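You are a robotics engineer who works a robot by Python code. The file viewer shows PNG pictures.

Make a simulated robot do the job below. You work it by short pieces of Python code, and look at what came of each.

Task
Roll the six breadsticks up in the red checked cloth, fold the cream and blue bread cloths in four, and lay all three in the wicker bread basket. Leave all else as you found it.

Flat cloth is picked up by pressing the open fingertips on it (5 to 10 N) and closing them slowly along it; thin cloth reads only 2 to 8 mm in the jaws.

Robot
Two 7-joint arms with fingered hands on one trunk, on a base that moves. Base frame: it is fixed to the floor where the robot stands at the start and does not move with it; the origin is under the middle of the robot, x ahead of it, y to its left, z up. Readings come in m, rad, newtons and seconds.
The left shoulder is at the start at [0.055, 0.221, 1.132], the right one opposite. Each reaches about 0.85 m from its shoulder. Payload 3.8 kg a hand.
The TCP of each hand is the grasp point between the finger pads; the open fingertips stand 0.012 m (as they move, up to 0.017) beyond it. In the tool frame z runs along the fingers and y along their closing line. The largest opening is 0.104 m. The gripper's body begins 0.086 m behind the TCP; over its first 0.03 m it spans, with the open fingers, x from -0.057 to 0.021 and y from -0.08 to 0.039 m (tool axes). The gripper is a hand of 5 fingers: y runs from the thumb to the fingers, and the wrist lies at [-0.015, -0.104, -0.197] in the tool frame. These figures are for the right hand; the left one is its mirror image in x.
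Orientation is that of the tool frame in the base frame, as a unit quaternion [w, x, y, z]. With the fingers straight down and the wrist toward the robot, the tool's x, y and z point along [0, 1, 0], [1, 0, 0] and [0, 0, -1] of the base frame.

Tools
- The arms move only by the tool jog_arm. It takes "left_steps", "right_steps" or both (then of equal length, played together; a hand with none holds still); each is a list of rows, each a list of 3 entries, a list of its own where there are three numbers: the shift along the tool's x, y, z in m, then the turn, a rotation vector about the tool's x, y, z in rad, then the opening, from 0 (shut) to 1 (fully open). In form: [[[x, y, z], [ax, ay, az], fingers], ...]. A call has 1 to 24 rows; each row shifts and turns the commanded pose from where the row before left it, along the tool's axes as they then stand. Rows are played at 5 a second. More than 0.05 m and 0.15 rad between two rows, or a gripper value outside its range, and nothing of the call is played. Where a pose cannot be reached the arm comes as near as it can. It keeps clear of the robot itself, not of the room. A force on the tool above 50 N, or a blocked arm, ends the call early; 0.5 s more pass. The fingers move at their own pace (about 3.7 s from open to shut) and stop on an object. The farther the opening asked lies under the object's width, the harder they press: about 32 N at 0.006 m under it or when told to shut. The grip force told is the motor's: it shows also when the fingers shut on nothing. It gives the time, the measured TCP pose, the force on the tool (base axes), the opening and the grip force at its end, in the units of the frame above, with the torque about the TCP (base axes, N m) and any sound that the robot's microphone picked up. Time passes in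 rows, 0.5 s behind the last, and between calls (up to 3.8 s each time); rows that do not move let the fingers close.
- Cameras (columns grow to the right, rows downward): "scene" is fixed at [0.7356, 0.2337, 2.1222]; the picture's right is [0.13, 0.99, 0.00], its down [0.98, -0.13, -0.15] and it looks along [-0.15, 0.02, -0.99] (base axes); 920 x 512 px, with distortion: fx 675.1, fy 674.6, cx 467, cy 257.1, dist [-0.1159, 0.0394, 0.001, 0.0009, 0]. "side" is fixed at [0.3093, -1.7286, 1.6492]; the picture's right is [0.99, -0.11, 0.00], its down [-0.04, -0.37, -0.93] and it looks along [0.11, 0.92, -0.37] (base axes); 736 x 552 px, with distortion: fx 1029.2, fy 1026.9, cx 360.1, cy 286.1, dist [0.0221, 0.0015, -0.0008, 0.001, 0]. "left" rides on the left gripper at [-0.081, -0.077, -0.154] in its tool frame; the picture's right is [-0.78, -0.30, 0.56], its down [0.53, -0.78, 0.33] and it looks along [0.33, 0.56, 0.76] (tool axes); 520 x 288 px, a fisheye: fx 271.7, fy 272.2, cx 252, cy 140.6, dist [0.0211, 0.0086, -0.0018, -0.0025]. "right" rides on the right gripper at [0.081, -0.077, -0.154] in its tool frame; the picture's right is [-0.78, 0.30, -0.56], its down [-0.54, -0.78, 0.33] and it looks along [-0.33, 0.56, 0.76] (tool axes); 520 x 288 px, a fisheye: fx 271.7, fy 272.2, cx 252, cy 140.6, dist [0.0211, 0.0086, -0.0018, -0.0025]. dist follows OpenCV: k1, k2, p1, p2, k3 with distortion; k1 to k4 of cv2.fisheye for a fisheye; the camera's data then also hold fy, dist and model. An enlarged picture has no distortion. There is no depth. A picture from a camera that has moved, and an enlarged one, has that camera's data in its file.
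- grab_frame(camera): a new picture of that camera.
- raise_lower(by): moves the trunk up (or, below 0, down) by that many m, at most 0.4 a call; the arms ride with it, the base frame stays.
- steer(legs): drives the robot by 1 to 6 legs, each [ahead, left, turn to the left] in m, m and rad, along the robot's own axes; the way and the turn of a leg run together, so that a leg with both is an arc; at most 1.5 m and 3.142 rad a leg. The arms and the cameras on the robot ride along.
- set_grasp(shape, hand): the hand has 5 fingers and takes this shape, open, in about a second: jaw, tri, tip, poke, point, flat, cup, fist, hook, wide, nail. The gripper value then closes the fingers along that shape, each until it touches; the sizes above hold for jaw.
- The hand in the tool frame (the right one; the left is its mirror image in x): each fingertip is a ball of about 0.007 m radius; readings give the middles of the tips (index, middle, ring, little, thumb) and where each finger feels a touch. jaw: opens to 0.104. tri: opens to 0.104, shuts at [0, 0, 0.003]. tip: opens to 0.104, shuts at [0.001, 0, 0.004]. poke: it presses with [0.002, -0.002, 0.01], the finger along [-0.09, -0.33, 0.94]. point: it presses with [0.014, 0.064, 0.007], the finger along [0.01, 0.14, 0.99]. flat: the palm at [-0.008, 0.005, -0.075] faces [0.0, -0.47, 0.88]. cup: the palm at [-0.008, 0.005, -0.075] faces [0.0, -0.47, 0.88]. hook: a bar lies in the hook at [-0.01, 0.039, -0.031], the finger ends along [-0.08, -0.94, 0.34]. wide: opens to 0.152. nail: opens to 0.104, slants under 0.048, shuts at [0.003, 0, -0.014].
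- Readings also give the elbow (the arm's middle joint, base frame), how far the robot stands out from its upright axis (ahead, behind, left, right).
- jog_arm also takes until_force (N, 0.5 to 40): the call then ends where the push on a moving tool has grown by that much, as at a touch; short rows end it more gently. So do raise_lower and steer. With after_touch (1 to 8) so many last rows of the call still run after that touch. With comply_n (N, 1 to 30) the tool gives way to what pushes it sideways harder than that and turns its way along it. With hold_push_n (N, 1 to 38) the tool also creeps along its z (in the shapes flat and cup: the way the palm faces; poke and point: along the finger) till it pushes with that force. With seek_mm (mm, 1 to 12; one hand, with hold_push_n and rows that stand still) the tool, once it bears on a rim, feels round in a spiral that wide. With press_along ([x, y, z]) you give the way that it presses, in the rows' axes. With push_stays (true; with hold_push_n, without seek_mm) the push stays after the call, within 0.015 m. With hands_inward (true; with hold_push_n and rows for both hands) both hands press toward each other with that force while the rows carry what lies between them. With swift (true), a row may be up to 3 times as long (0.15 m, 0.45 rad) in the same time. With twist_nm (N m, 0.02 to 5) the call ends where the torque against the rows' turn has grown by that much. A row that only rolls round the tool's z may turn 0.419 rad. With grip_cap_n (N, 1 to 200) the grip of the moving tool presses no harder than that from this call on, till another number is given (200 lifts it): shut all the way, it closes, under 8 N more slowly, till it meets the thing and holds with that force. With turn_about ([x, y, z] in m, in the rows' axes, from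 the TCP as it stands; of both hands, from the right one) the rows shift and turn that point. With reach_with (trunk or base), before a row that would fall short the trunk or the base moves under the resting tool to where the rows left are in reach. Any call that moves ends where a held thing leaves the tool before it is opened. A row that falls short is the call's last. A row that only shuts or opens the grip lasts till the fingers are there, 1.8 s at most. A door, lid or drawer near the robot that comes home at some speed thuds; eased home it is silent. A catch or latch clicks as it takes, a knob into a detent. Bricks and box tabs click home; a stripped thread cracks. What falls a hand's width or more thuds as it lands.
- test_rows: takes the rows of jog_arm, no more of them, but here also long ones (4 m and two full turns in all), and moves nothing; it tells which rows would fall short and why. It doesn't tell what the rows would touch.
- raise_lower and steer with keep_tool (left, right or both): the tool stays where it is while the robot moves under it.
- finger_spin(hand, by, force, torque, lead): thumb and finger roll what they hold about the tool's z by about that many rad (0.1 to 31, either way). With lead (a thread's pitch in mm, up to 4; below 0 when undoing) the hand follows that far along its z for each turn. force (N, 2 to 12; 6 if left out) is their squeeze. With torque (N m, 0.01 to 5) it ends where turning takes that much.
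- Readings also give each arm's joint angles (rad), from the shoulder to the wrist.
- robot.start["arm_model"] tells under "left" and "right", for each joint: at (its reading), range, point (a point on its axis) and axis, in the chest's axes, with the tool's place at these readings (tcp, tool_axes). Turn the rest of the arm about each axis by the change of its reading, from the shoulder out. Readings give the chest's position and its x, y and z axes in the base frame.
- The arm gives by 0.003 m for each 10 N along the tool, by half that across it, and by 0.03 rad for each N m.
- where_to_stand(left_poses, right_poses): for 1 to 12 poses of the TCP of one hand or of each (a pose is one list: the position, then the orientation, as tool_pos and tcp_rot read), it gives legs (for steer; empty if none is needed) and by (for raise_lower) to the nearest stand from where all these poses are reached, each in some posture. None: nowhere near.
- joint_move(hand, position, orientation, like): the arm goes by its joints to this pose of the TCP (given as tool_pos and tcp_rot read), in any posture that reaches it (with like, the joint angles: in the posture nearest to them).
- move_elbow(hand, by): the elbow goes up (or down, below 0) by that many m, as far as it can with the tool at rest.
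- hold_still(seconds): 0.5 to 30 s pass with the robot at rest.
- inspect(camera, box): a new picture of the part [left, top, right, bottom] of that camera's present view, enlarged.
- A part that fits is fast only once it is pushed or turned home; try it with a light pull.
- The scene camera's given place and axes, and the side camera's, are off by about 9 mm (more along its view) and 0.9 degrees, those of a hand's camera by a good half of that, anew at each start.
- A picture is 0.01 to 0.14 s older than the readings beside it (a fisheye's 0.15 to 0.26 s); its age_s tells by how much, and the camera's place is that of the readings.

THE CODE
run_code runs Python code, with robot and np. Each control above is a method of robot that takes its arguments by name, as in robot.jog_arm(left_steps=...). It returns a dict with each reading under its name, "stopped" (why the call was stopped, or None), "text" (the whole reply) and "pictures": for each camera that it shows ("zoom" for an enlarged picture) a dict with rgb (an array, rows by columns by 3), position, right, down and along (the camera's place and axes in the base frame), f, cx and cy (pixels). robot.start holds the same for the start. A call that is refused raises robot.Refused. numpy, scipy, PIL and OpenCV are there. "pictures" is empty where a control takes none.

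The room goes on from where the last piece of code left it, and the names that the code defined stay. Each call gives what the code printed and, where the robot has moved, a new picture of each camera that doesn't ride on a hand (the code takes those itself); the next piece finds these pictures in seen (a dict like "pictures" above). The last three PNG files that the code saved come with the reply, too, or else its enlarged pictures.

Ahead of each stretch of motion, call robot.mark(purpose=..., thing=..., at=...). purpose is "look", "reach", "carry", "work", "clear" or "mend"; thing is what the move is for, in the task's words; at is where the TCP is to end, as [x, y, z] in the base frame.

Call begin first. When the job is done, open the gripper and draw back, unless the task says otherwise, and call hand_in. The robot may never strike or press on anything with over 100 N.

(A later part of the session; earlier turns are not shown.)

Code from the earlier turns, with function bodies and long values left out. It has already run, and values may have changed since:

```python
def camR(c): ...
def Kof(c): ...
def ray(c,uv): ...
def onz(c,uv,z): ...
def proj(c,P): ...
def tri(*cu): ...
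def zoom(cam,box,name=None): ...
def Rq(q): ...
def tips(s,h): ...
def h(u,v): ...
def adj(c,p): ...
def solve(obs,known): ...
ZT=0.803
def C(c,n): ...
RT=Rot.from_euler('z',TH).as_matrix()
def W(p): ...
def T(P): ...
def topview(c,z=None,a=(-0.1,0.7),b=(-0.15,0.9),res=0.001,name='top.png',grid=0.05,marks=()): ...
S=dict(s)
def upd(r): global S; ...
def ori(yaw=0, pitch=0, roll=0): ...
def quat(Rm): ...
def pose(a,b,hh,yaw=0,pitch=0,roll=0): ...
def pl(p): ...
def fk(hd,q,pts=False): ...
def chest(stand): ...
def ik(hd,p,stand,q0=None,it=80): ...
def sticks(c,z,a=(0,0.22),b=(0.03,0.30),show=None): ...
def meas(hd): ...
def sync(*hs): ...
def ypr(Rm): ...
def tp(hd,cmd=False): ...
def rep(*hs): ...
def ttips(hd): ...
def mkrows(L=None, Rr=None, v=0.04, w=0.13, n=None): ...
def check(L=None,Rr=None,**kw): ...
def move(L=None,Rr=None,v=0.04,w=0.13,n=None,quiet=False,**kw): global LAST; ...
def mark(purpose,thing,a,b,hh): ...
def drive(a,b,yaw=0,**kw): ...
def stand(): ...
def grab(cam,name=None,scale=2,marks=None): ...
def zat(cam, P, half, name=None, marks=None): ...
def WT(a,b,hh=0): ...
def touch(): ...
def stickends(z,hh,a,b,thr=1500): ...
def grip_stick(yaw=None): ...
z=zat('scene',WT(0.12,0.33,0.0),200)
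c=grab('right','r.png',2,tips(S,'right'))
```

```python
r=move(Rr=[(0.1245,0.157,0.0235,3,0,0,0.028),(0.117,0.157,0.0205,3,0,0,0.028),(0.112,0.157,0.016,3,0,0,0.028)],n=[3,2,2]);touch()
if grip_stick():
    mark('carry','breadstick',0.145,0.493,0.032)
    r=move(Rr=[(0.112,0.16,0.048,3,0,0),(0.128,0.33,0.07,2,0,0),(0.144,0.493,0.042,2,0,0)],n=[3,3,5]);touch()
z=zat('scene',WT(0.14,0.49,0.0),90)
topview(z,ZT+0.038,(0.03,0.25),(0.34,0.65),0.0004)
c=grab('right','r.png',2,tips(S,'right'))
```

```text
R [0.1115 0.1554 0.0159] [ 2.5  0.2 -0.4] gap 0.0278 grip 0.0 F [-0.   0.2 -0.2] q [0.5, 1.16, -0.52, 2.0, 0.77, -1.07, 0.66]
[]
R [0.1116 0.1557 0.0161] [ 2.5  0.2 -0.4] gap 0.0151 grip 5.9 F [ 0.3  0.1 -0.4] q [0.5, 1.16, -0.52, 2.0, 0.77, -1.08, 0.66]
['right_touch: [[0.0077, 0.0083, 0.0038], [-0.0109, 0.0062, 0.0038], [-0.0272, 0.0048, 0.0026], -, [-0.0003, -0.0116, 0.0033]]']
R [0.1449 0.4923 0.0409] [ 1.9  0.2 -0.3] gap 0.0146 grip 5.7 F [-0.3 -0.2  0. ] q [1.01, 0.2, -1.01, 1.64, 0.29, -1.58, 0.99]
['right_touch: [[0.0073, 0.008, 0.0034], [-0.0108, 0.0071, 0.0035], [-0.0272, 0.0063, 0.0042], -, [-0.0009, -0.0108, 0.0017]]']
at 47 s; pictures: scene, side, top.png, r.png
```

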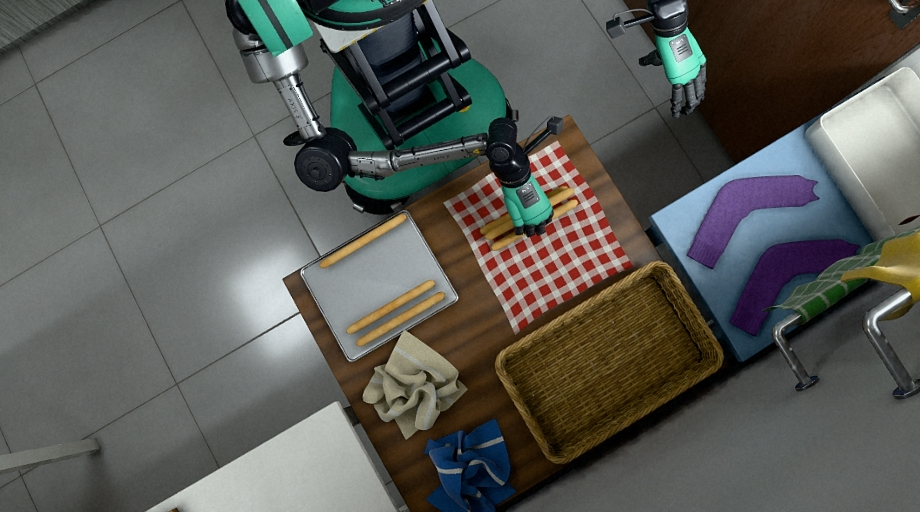

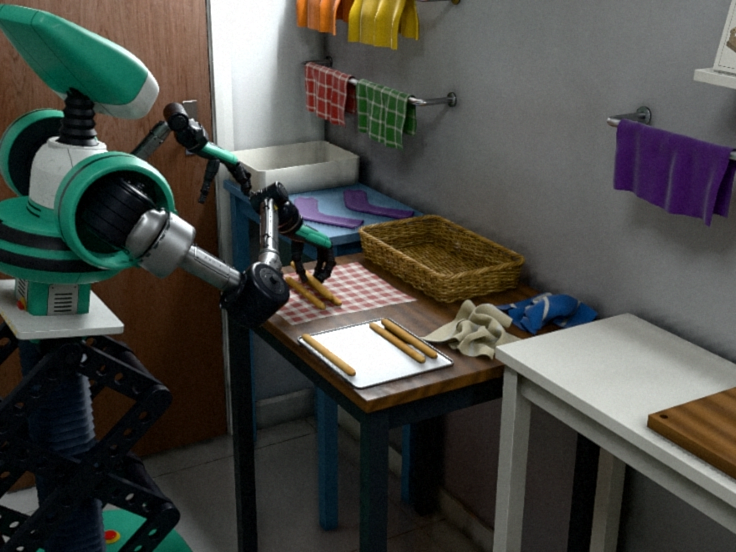

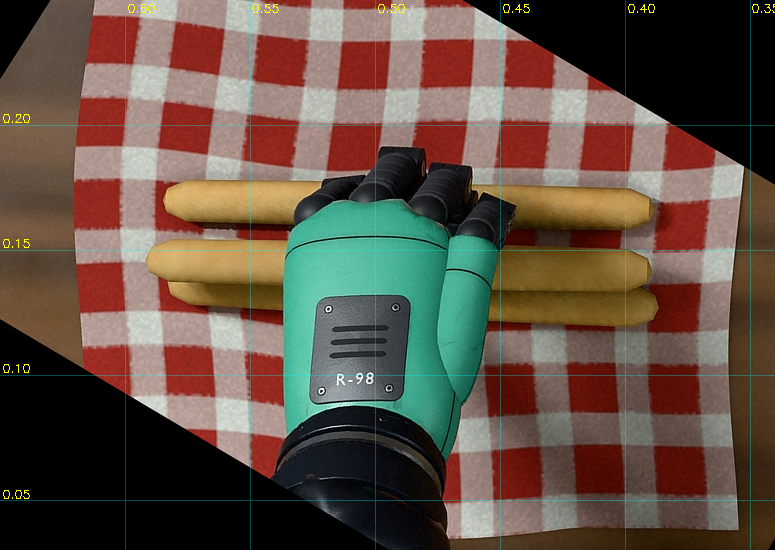

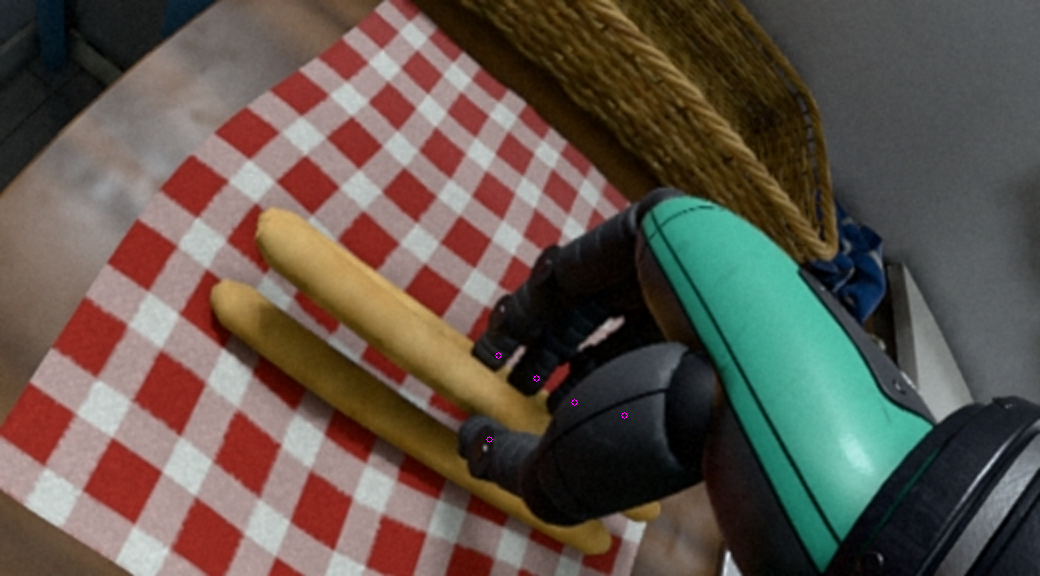

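```python
r=move(Rr=[(0.146,0.493,0.0305,1.5,0,0)],n=[3]);touch()
mark('clear','breadstick',0.146,0.493,0.055)
r=move(Rr=[(0.146,0.493,0.0305,1.5,0,0,0.024),(0.146,0.485,0.055,1.5,0,0,0.028)],n=[3,2],quiet=True)
mark('reach','breadstick',0.144,0.166,0.016)
r=move(Rr=[(0.15,0.33,0.065,1,0,0,0.028),(0.1555,0.166,0.04,1,0,0,0.028)],v=0.045)
z=zat('scene',WT(0.12,0.33,0.0),200)
topview(z,ZT+0.011,(-0.02,0.37),(0.0,0.7),0.0007)
print(stickends(z,0.011,(0,0.22),(0.03,0.64)))
c=grab('right','r.png',2,tips(S,'right'));print(stickends(c,0.011,(0,0.22),(0.03,0.3)))
```

```text
R [0.1467 0.4924 0.0294] [ 1.4  0.3 -0.2] gap 0.0143 grip 6.5 F [0.  0.  0.1] q [1.0, 0.2, -1.02, 1.62, 0.27, -1.55, 1.0]
['right_touch: [[0.0064, 0.0071, 0.0041], [-0.0112, 0.0078, 0.0038], [-0.0253, 0.0044, 0.0029], -, [-0.0006, -0.011, 0.0032]]']
R [0.155  0.1646 0.0401] [ 0.6  0.4 -0.1] gap 0.0273 grip 0.1 F [ 0.1 -0.1  0. ] q [0.69, 1.01, -0.57, 1.87, 0.77, -1.2, 0.6]
[[ 0.0157  0.2095 11.3811  0.1845  0.2345  0.0095]
 [ 0.1261  0.4905 -2.2217  0.392   0.589   0.0164]
 [ 0.1451  0.4918 -2.1663  0.393   0.5905  0.0162]
 [ 0.1593  0.081   0.6029  0.064   0.098   0.0119]
 [ 0.1608  0.221  -0.3401  0.1805  0.2615  0.0147]
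 [ 0.1667  0.4922 -2.1818  0.3935  0.591   0.0168]
 [ 0.1917  0.095  -1.3142  0.0685  0.1215  0.0141]
 [ 0.1929  0.2137  1.6353  0.161   0.2665  0.0136]]
[[ 0.1621  0.1925 -2.409   0.127   0.258   0.0121]
 [ 0.1954  0.216   0.5939  0.169   0.263   0.0113]]
at 52 s; pictures: scene, side, top.png, r.png
```

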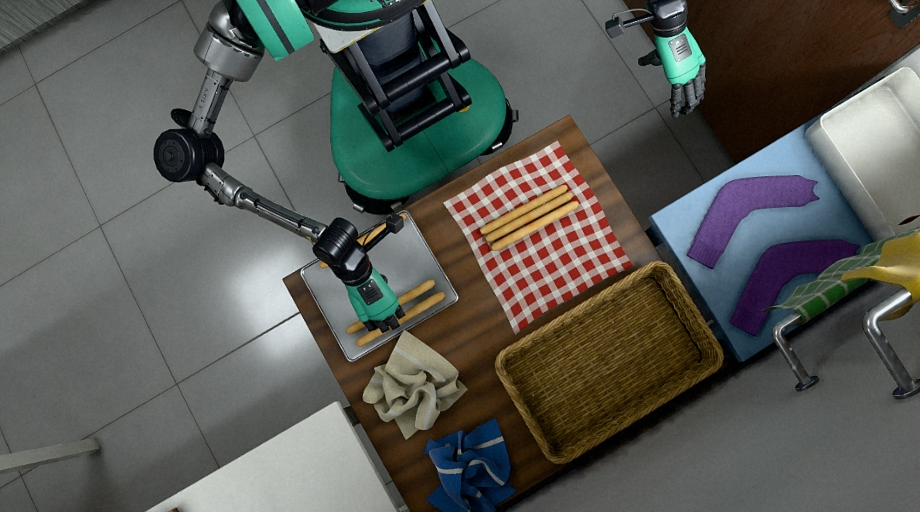

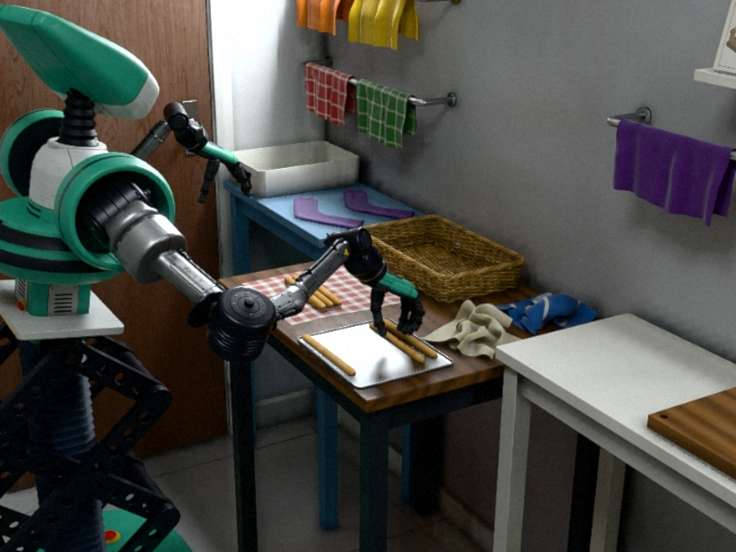

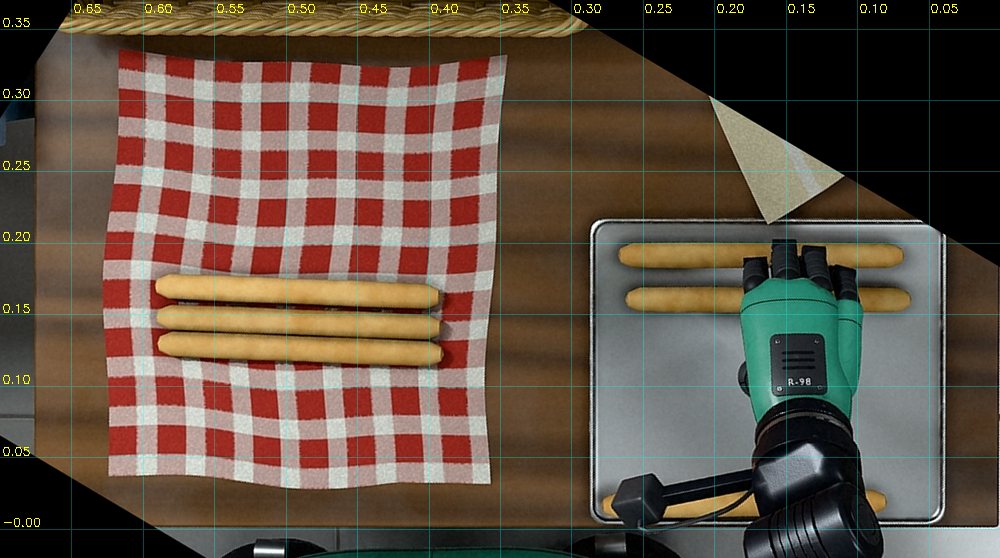

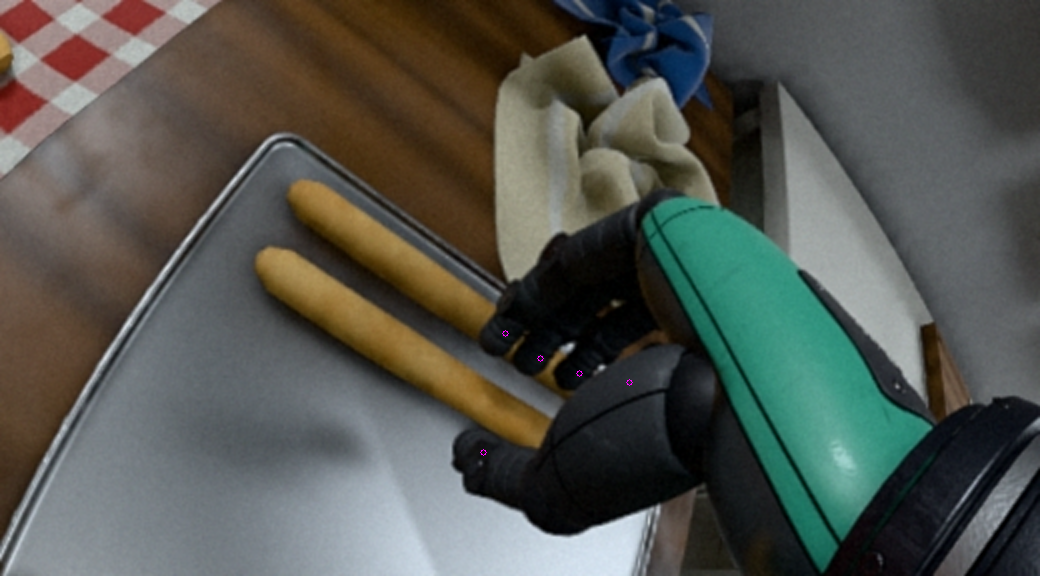

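```python
r=move(Rr=[(0.1558,0.166,0.0235,1,0,0,0.028),(0.148,0.166,0.0205,1,0,0,0.028),(0.143,0.166,0.016,1,0,0,0.028)],n=[3,2,2]);touch()
if grip_stick():
    mark('carry','breadstick',0.155,0.493,0.03)
    r=move(Rr=[(0.143,0.17,0.048,1,0,0),(0.15,0.33,0.07,1,0,0),(0.1555,0.493,0.042,1,0,0)],n=[3,3,5]);touch()
z=zat('scene',WT(0.14,0.49,0.0),90)
topview(z,ZT+0.038,(0.03,0.25),(0.34,0.65),0.0004)
z=zat('side',WT(0.15,0.42,0.02),50,'z.png')
```

```text
R [0.1426 0.1644 0.0159] [ 0.6  0.2 -0.3] gap 0.0273 grip 0.1 F [ 0.1 -0.2  0. ] q [0.62, 1.03, -0.58, 1.9, 0.73, -1.14, 0.64]
[]
R [0.1426 0.1646 0.0159] [ 0.6  0.3 -0.3] gap 0.0146 grip 6.2 F [0.2 0.  0.3] q [0.62, 1.03, -0.58, 1.9, 0.73, -1.15, 0.64]
['right_touch: [[0.0059, 0.0082, 0.0036], [-0.0098, 0.0071, 0.0037], [-0.0266, 0.0056, 0.0022], -, [0.0009, -0.0107, 0.0034]]']
R [0.1564 0.4928 0.0411] [ 0.9  0.3 -0.3] gap 0.0143 grip 6.3 F [-0.1  0.2 -0.1] q [1.03, 0.18, -1.01, 1.59, 0.29, -1.56, 0.99]
['right_touch: [[0.0066, 0.0076, 0.0027], [-0.0113, 0.0082, 0.0048], [-0.0267, 0.0076, 0.0038], -, [-0.0011, -0.011, 0.0028]]']
at 59 s; pictures: scene, side, top.png, z.png
```

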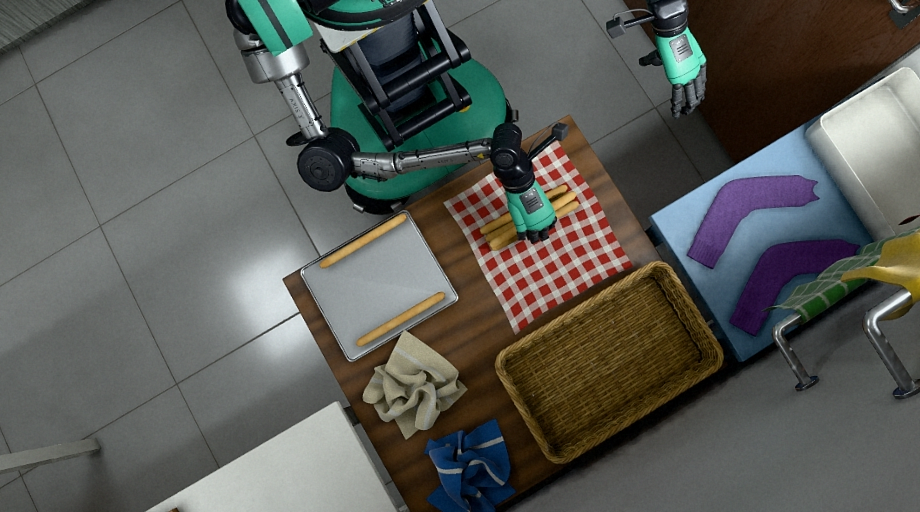

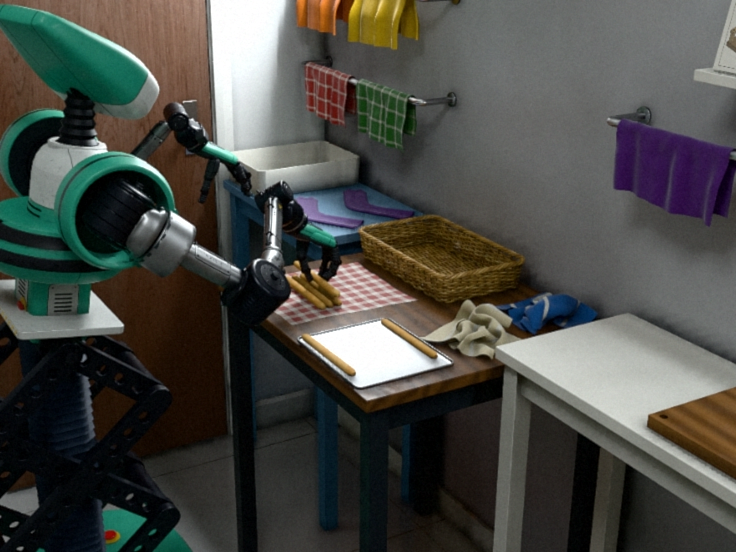

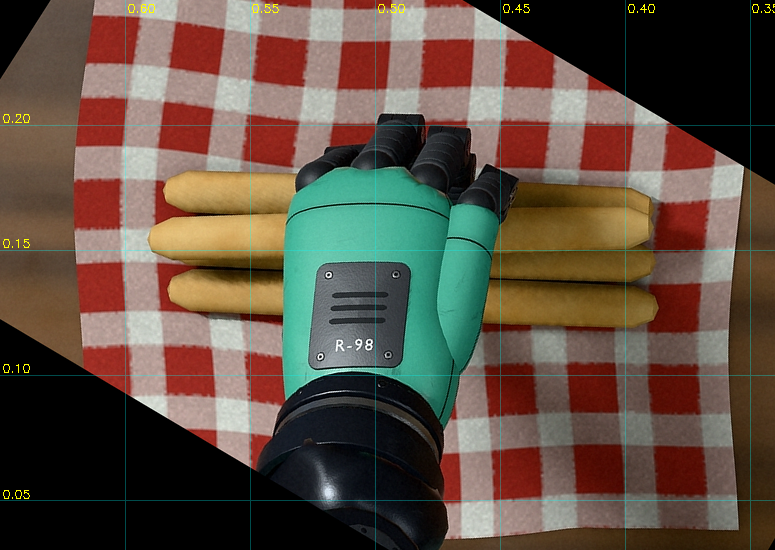

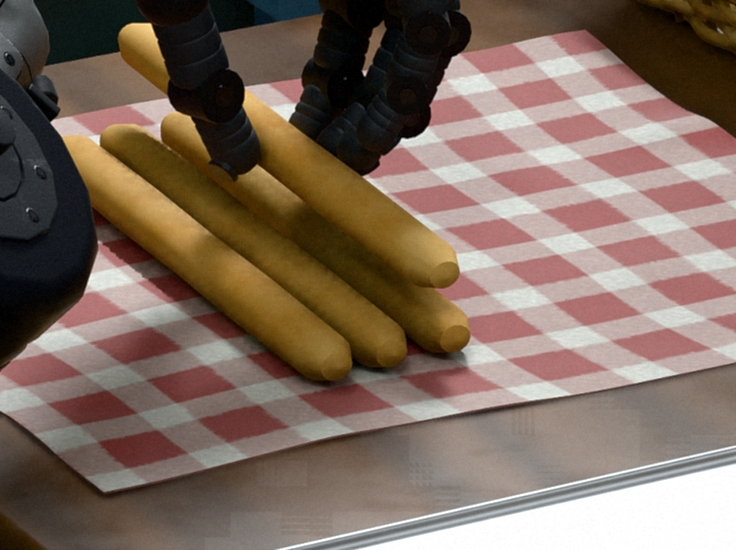

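```python
def onb(c,uv,b):
    d=ray(c,uv)[0]@RT;p=T(c['position']);t=(b-p[1])/d[1];x=p+d*t;x[2]-=ZT;return x
for uv,b in [((443,274),0.39),((454,339),0.3935),((392,352),0.393),((336,366),0.392),((134,38),0.586),((174,127),0.586),((114,139),0.586)]: print(onb(z,uv,b))
```

```text
[0.1567 0.39   0.0304]
[0.1621 0.3935 0.0077]
[0.1413 0.393  0.0081]
[0.1224 0.392  0.008 ]
[0.1558 0.586  0.0407]
[0.1689 0.586  0.0087]
[0.148  0.586  0.0087]
at 59 s; pictures: none, as the robot has not moved
```

```python
r=move(Rr=[(0.1545,0.494,0.035,-2,0,-3),(0.1545,0.494,0.0292,-2,0,-3)],n=[2,2]);touch()
mark('clear','breadstick',0.155,0.49,0.06)
r=move(Rr=[(0.1545,0.494,0.0292,-2,0,-3,0.024),(0.155,0.487,0.058,-2,0,-3,0.028)],n=[3,2],quiet=True)
mark('reach','breadstick',0.175,0.17,0.016)
r=move(Rr=[(0.17,0.33,0.068,0,0,-1,0.028),(0.186,0.171,0.04,1,0,0,0.028)],v=0.045)
z=zat('scene',WT(0.12,0.33,0.0),200)
topview(z,ZT+0.011,(-0.02,0.37),(0.0,0.7),0.0007)
print(stickends(z,0.011,(0,0.22),(0.03,0.64)))
z=zat('side',WT(0.15,0.42,0.02),50,'z.png')
```

```text
R [0.1563 0.4927 0.0286] [-2.3  0.1 -3.3] gap 0.0146 grip 6.3 F [-0.  -0.3  1.6] q [1.04, 0.14, -1.05, 1.54, 0.24, -1.6, 1.03]
['right_touch: [[0.0075, 0.0103, 0.0064], [-0.0109, 0.0079, 0.0037], -, -, [-0.0001, -0.0113, 0.0029]]']
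R [0.1854 0.1692 0.0401] [ 0.6  0.2 -0.3] gap 0.0286 grip 0.0 F [-0.2  0.1 -0.2] q [0.78, 0.91, -0.61, 1.75, 0.74, -1.21, 0.55]
[[ 0.0169  0.2308  0.4392  0.1835  0.278   0.0166]
 [ 0.1255  0.4908 -2.8502  0.392   0.5895  0.0163]
 [ 0.1417  0.4918 -3.3989  0.3935  0.59    0.0109]
 [ 0.1576  0.4928 -3.8844  0.3935  0.592   0.0167]
 [ 0.1747  0.491  -4.186   0.3925  0.5895  0.0134]
 [ 0.1904  0.0855  0.0723  0.0685  0.1025  0.0116]
 [ 0.1921  0.2265  0.1702  0.1865  0.2665  0.0151]]
at 64 s; pictures: scene, side, top.png, z.png
```

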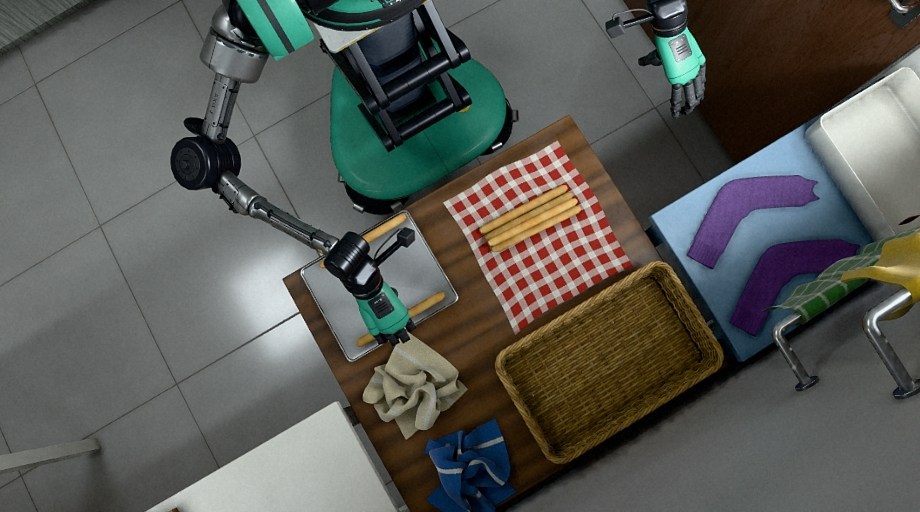

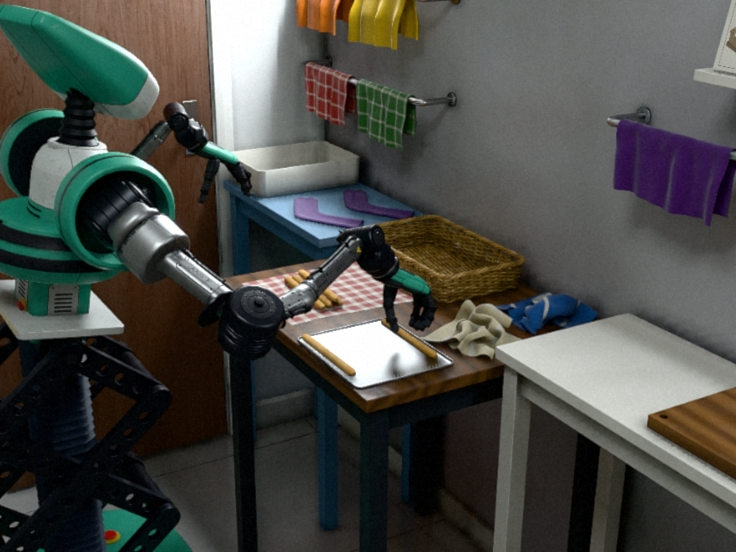

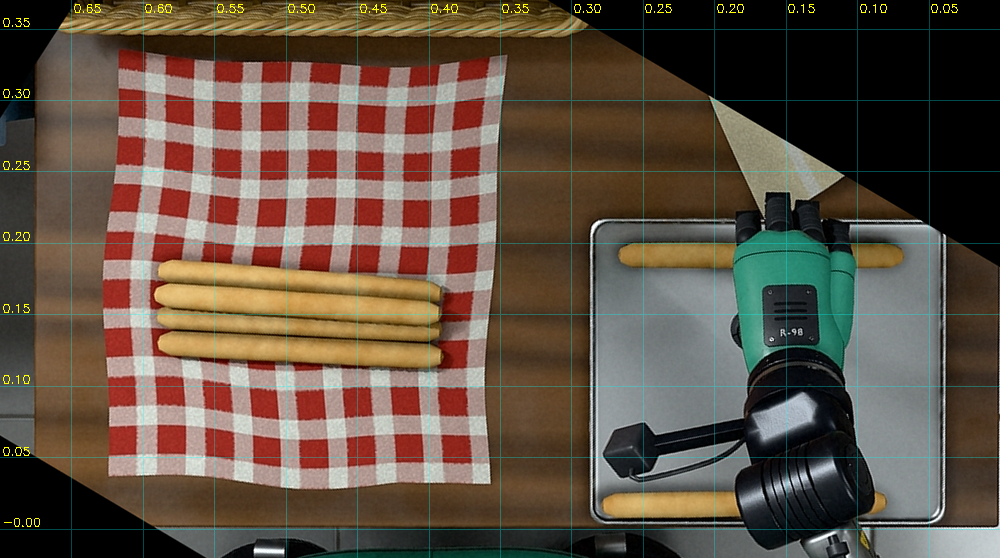

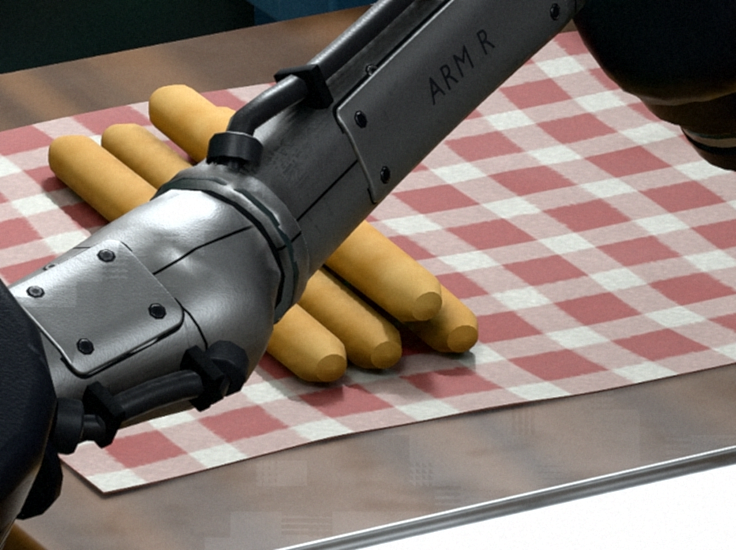

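```python
r=move(Rr=[(0.1865,0.171,0.0238,1,0,0,0.028),(0.178,0.171,0.0215,1,0,0,0.028),(0.173,0.171,0.016,1,0,0,0.028)],n=[3,2,2]);touch()
if grip_stick():
    mark('carry','breadstick',0.133,0.493,0.033)
    r=move(Rr=[(0.172,0.175,0.048,1,0,0),(0.15,0.33,0.075,0,-9,0),(0.132,0.494,0.047,-1,-18,0)],n=[3,3,5]);touch()
z=zat('scene',WT(0.14,0.49,0.0),90)
topview(z,ZT+0.043,(0.03,0.25),(0.34,0.65),0.0004)
z=zat('side',WT(0.15,0.46,0.03),55,'z.png')
```

```text
R [0.1725 0.1693 0.016 ] [ 0.5  0.2 -0.4] gap 0.0286 grip 0.0 F [ 0.5 -0.1  0.7] q [0.71, 0.93, -0.61, 1.78, 0.71, -1.16, 0.58]
['right_touch: [[0.0106, 0.0222, 0.0122], -, -, -, -]']
R [0.1728 0.1693 0.0163] [ 0.4  0.1 -0.3] gap 0.0133 grip 6.2 F [ 0.3 -0.5  1.2] q [0.71, 0.93, -0.61, 1.78, 0.71, -1.16, 0.58]
['right_touch: [[0.0064, 0.01, 0.0069], [-0.0106, 0.0076, 0.0033], [-0.0281, 0.0071, 0.0032], -, [-0.0004, -0.0108, 0.0031]]']
R [0.1331 0.4938 0.0459] [ -1.4 -17.8  -0.2] gap 0.0135 grip 6.1 F [ 0.1 -0.4 -0.3] q [0.88, 0.25, -1.1, 1.83, -0.12, -1.53, 1.14]
['right_touch: [[0.0069, 0.0084, 0.0043], [-0.0116, 0.0083, 0.0025], [-0.0276, 0.0079, 0.0021], -, [0.0, -0.011, 0.0025]]']
at 71 s; pictures: scene, side, top.png, z.png
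```

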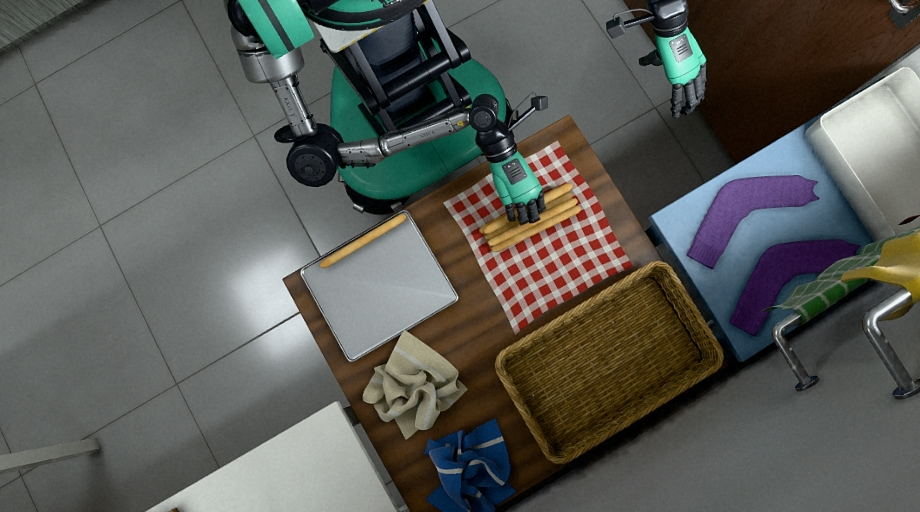

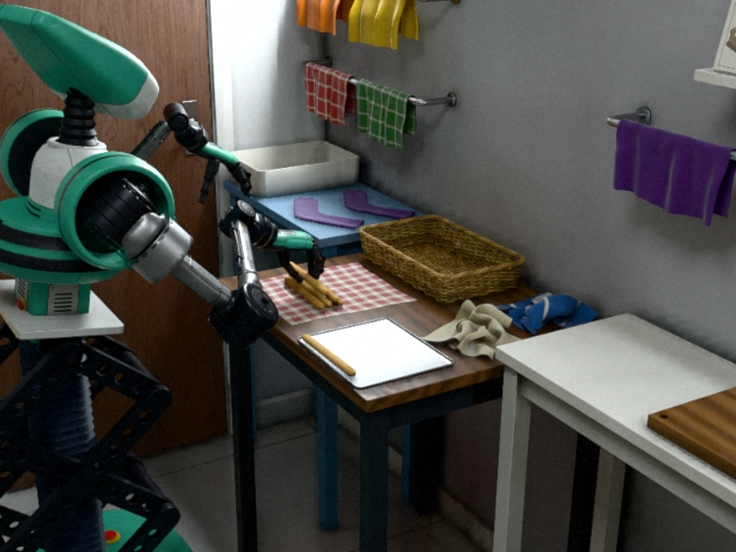

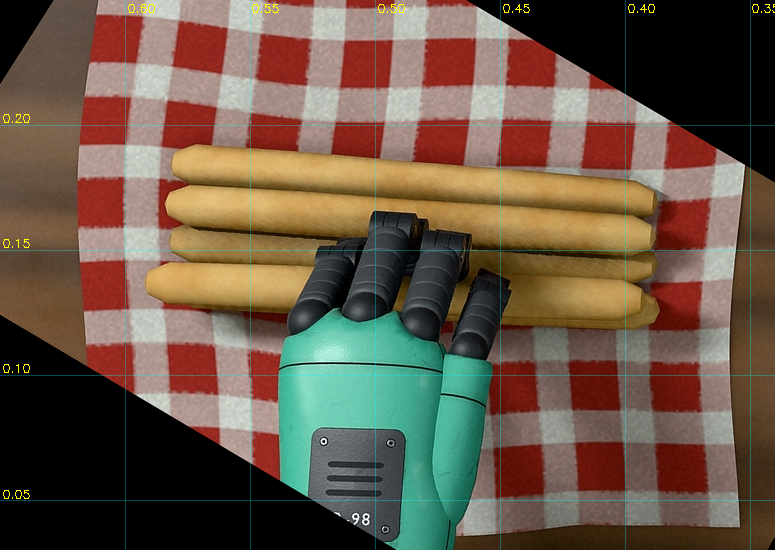

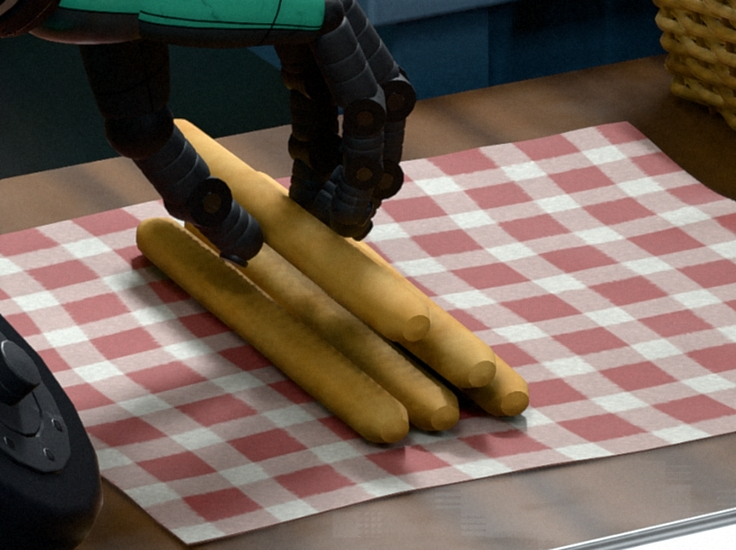

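```python
r=move(Rr=[(0.1335,0.493,0.0352,-2,-18,-1)],n=[3]);touch()
mark('clear','breadstick',0.134,0.49,0.065)
r=move(Rr=[(0.1335,0.493,0.0355,-2,-18,-1,0.022),(0.133,0.487,0.064,-2,-17,-1,0.028)],n=[3,2],quiet=True)
mark('reach','breadstick',0.035,0.18,0.016)
r=move(Rr=[(0.08,0.33,0.07,0,-8,0,0.028),(0.024,0.181,0.04,1,0,0,0.028)],v=0.045)
z=zat('scene',WT(0.12,0.33,0.0),200)
topview(z,ZT+0.011,(-0.02,0.37),(0.0,0.7),0.0007)
print(stickends(z,0.011,(0,0.22),(0.03,0.64)))
z=zat('side',WT(0.1,0.33,0.02),90,'z.png',tips(S,'right'))
```

```text
R [0.1342 0.4919 0.034 ] [ -2.3 -17.7  -1.2] gap 0.0127 grip 6.2 F [-0.1  0.  -0.1] q [0.87, 0.24, -1.12, 1.8, -0.14, -1.53, 1.15]
['right_touch: [[0.0071, 0.0084, 0.0041], [-0.0115, 0.0079, 0.0038], [-0.0262, 0.0082, 0.0031], -, [-0.0003, -0.0114, 0.0036]]']
R [0.0238 0.1811 0.0409] [ 0.9  0.2 -0.1] gap 0.0289 grip 0.0 F [ 0.3  0.1 -0.2] q [0.26, 1.51, -0.42, 2.38, 0.74, -1.02, 1.04]
[[ 0.0171  0.2393  1.1084  0.2     0.2785  0.016 ]
 [ 0.0176  0.0998  0.9683  0.081   0.1185  0.0128]
 [ 0.1151  0.43   -0.9728  0.393   0.467   0.0052]
 [ 0.1343  0.493  -3.1815  0.393   0.593   0.0232]
 [ 0.1583  0.4922 -3.6763  0.3935  0.591   0.0151]
 [ 0.176   0.491  -4.2425  0.3925  0.5895  0.0142]]
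at 76 s; pictures: scene, side, top.png, z.png
```

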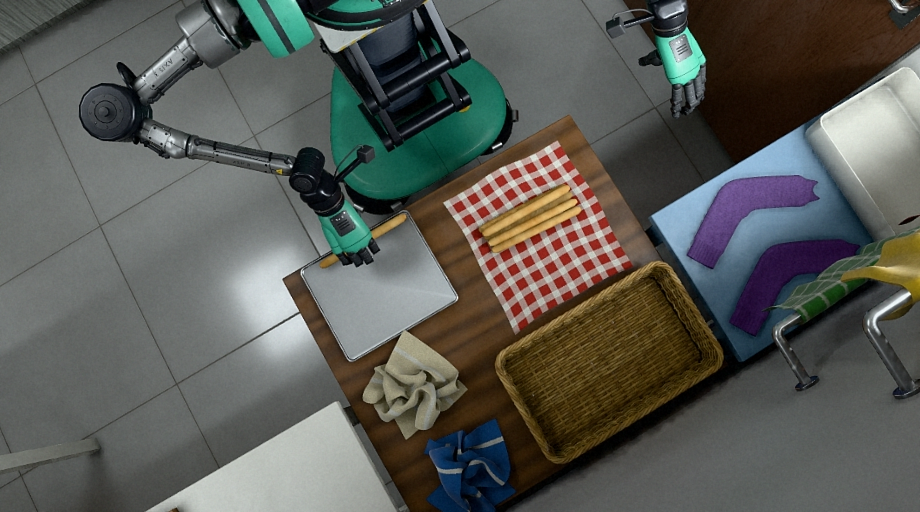

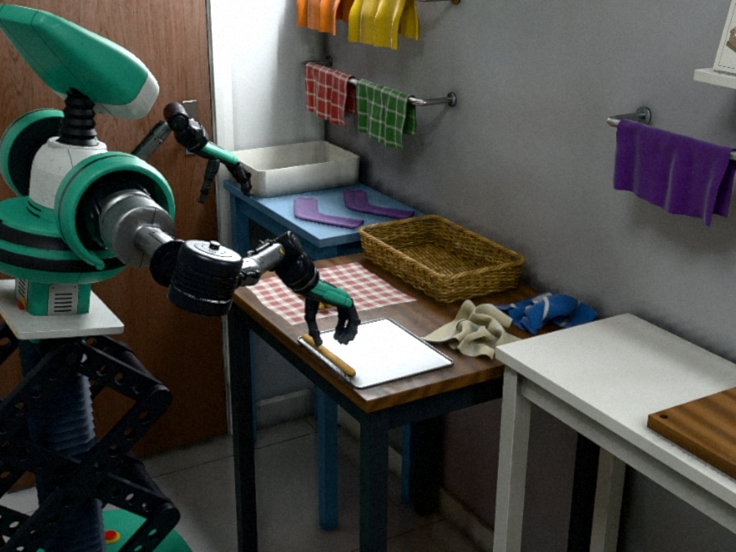

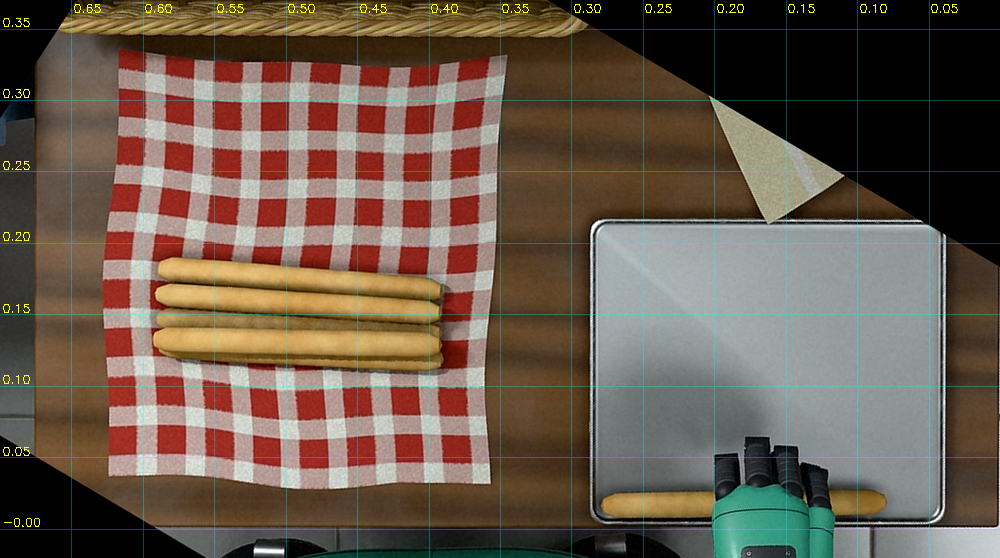

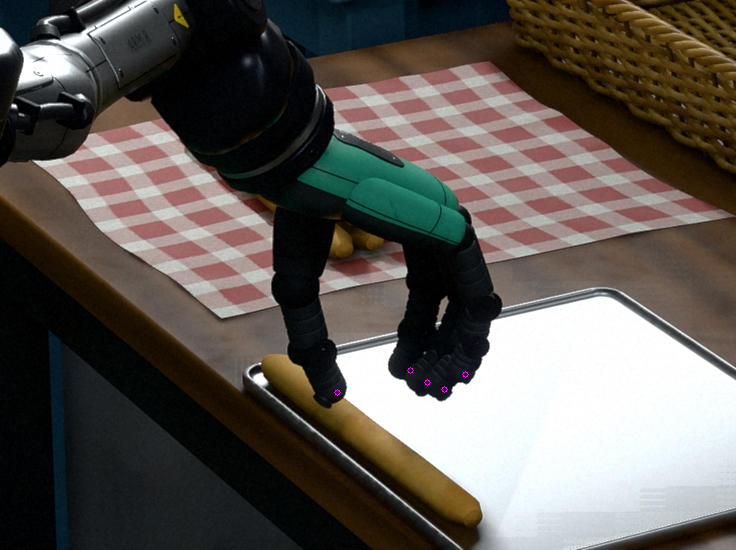

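```python
r=move(Rr=[(0.0235,0.182,0.0238,1,0,0,0.028),(0.036,0.182,0.0228,1,0,0,0.028),(0.044,0.182,0.0165,1,0,0,0.028)],n=[3,3,2]);touch()
if grip_stick():
    mark('carry','breadstick',0.146,0.493,0.04)
    r=move(Rr=[(0.046,0.187,0.048,1,0,0),(0.09,0.33,0.08,0,0,0),(0.146,0.494,0.055,-1,0,0)],n=[3,3,5]);touch()
z=zat('scene',WT(0.14,0.49,0.0),90)
topview(z,ZT+0.05,(0.03,0.25),(0.34,0.65),0.0004)
z=zat('side',WT(0.15,0.46,0.03),55,'z.png')
```

```text
R [0.0433 0.1813 0.0161] [ 0.9  0.2 -0.1] gap 0.0296 grip 0.0 F [ 0.1 -0.  -0.1] q [0.3, 1.34, -0.46, 2.28, 0.68, -1.06, 0.95]
[]
R [0.0437 0.1813 0.0164] [ 0.9  0.2 -0.1] gap 0.0151 grip 6.4 F [-0.  -0.1  0.5] q [0.3, 1.34, -0.46, 2.28, 0.68, -1.06, 0.94]
['right_touch: [[0.0064, 0.0085, 0.0031], [-0.0108, 0.0069, 0.0037], [-0.0263, 0.0055, 0.004], -, [0.0005, -0.0101, 0.0031]]']
R [0.1474 0.4933 0.0543] [-1.1  0.2 -0.4] gap 0.0159 grip 6.0 F [ 0.2 -0.3 -0.2] q [1.03, 0.17, -1.0, 1.62, 0.28, -1.63, 1.02]
['right_touch: [[0.0069, 0.009, 0.0032], [-0.0111, 0.0076, 0.0045], [-0.027, 0.0051, 0.0042], -, [-0.0002, -0.011, 0.0025]]']
at 83 s; pictures: scene, side, top.png, z.png
```

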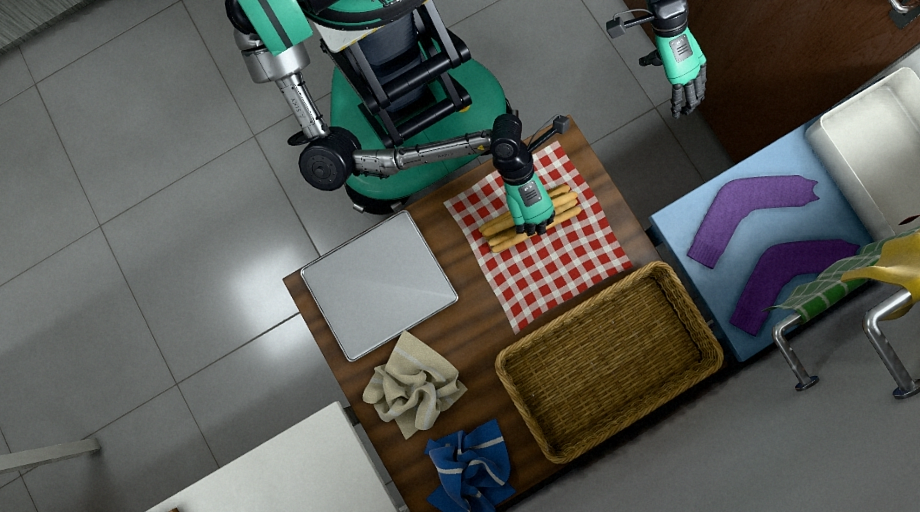

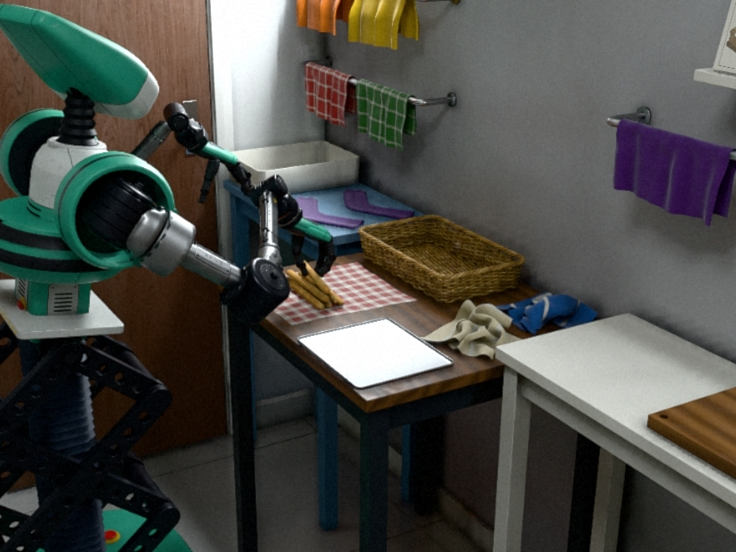

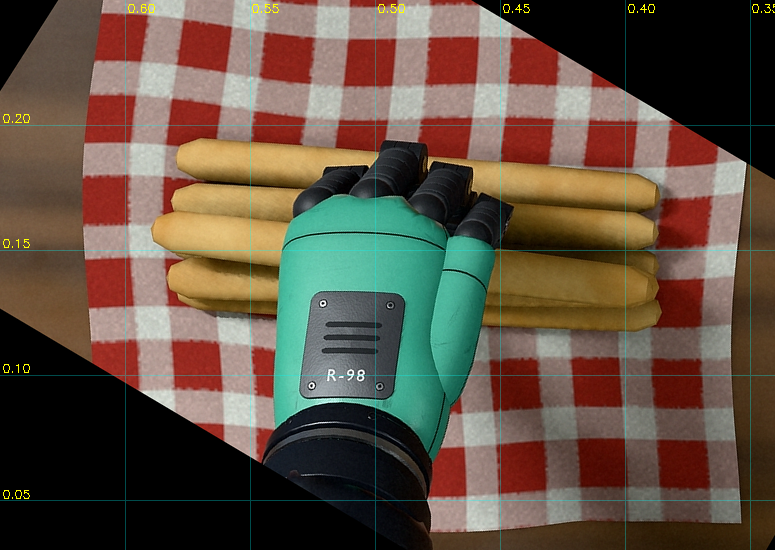

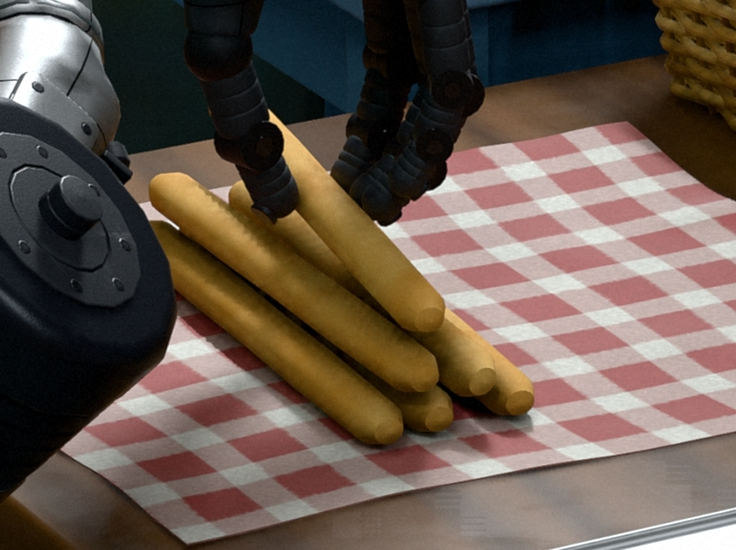

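```python
for nm,uv,b in [('heldR',(428,319),0.388),('heldL',(258,118),0.587),('5R',(423,379),0.393),('4R',(482,382),0.393),('farR',(519,402),0.393),('midR',(438,419),0.393),('nearR',(387,430),0.393),('5L',(163,187),0.589),('4L',(242,195),0.587)]: print(nm,onb(z,uv,b))
c=grab('right','r.png',2,tips(S,'right'))
```

```text
heldR [0.1312 0.388  0.0449]
heldL [0.1729 0.587  0.0411]
5R [0.1318 0.393  0.0226]
4R [0.153  0.393  0.0172]
farR [0.1663 0.393  0.0076]
midR [0.137  0.393  0.0079]
nearR [0.1187 0.393  0.0079]
5L [0.1374 0.589  0.0221]
4L [0.1662 0.587  0.0144]
at 83 s; pictures: r.png
```

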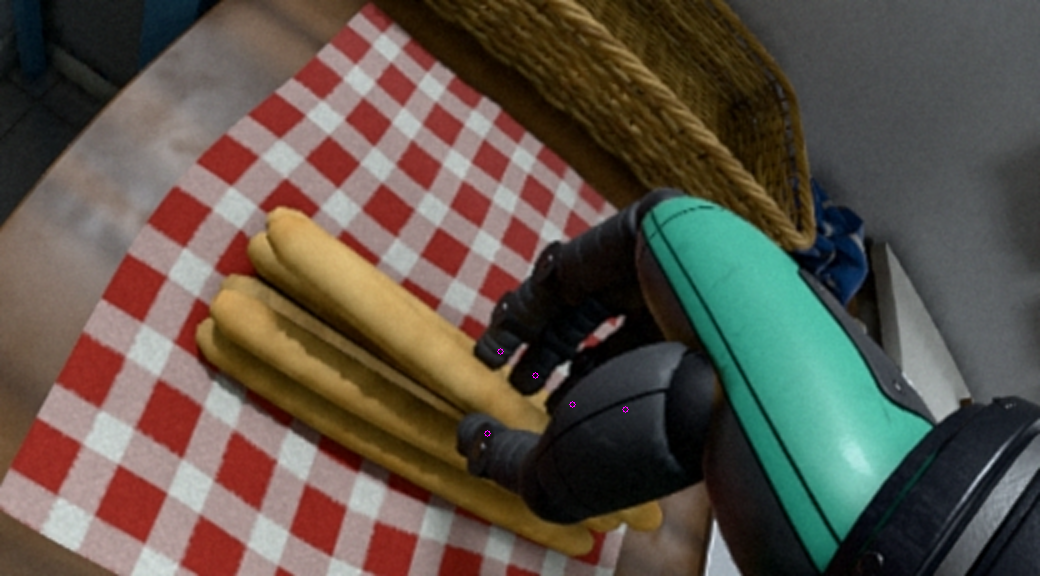

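```python
r=move(Rr=[(0.1505,0.494,0.046,1.5,10,-3),(0.1505,0.494,0.039,1.5,15,-3)],n=[2,2]);touch()
mark('clear','breadstick',0.12,0.44,0.08)
r=move(Rr=[(0.1505,0.494,0.039,1.5,15,-3,0.024),(0.15,0.488,0.068,1.5,12,-2,0.03),(0.06,0.385,0.06,0,0,0,0.036)],n=[3,2,4])
z=zat('scene',WT(0.17,0.49,0.0),170)
topview(z,ZT+0.002,(-0.02,0.37),(0.3,0.7),0.0005)
z=zat('side',WT(0.15,0.46,0.03),90,'z.png')
c=grab('right','r.png',2,tips(S,'right'))
```

```text
R [0.1519 0.4933 0.038 ] [ 1.2 15.1 -2.9] gap 0.0159 grip 5.6 F [-0.2 -0.2 -0.1] q [1.11, 0.06, -0.94, 1.34, 0.46, -1.69, 0.86]
['right_touch: [[0.007, 0.0087, 0.0032], [-0.0112, 0.0072, 0.0039], [-0.0269, 0.0055, 0.0041], -, [-0.0002, -0.0111, 0.0036]]']
R [0.0602 0.3847 0.0589] [-0.2  0.1 -0.1] gap 0.0359 grip 0.1 F [ 0.3 -0.2  0. ] q [0.92, 0.65, -1.0, 2.18, 0.43, -1.68, 1.14]
at 88 s; pictures: scene, side, top.png, z.png, r.png
```

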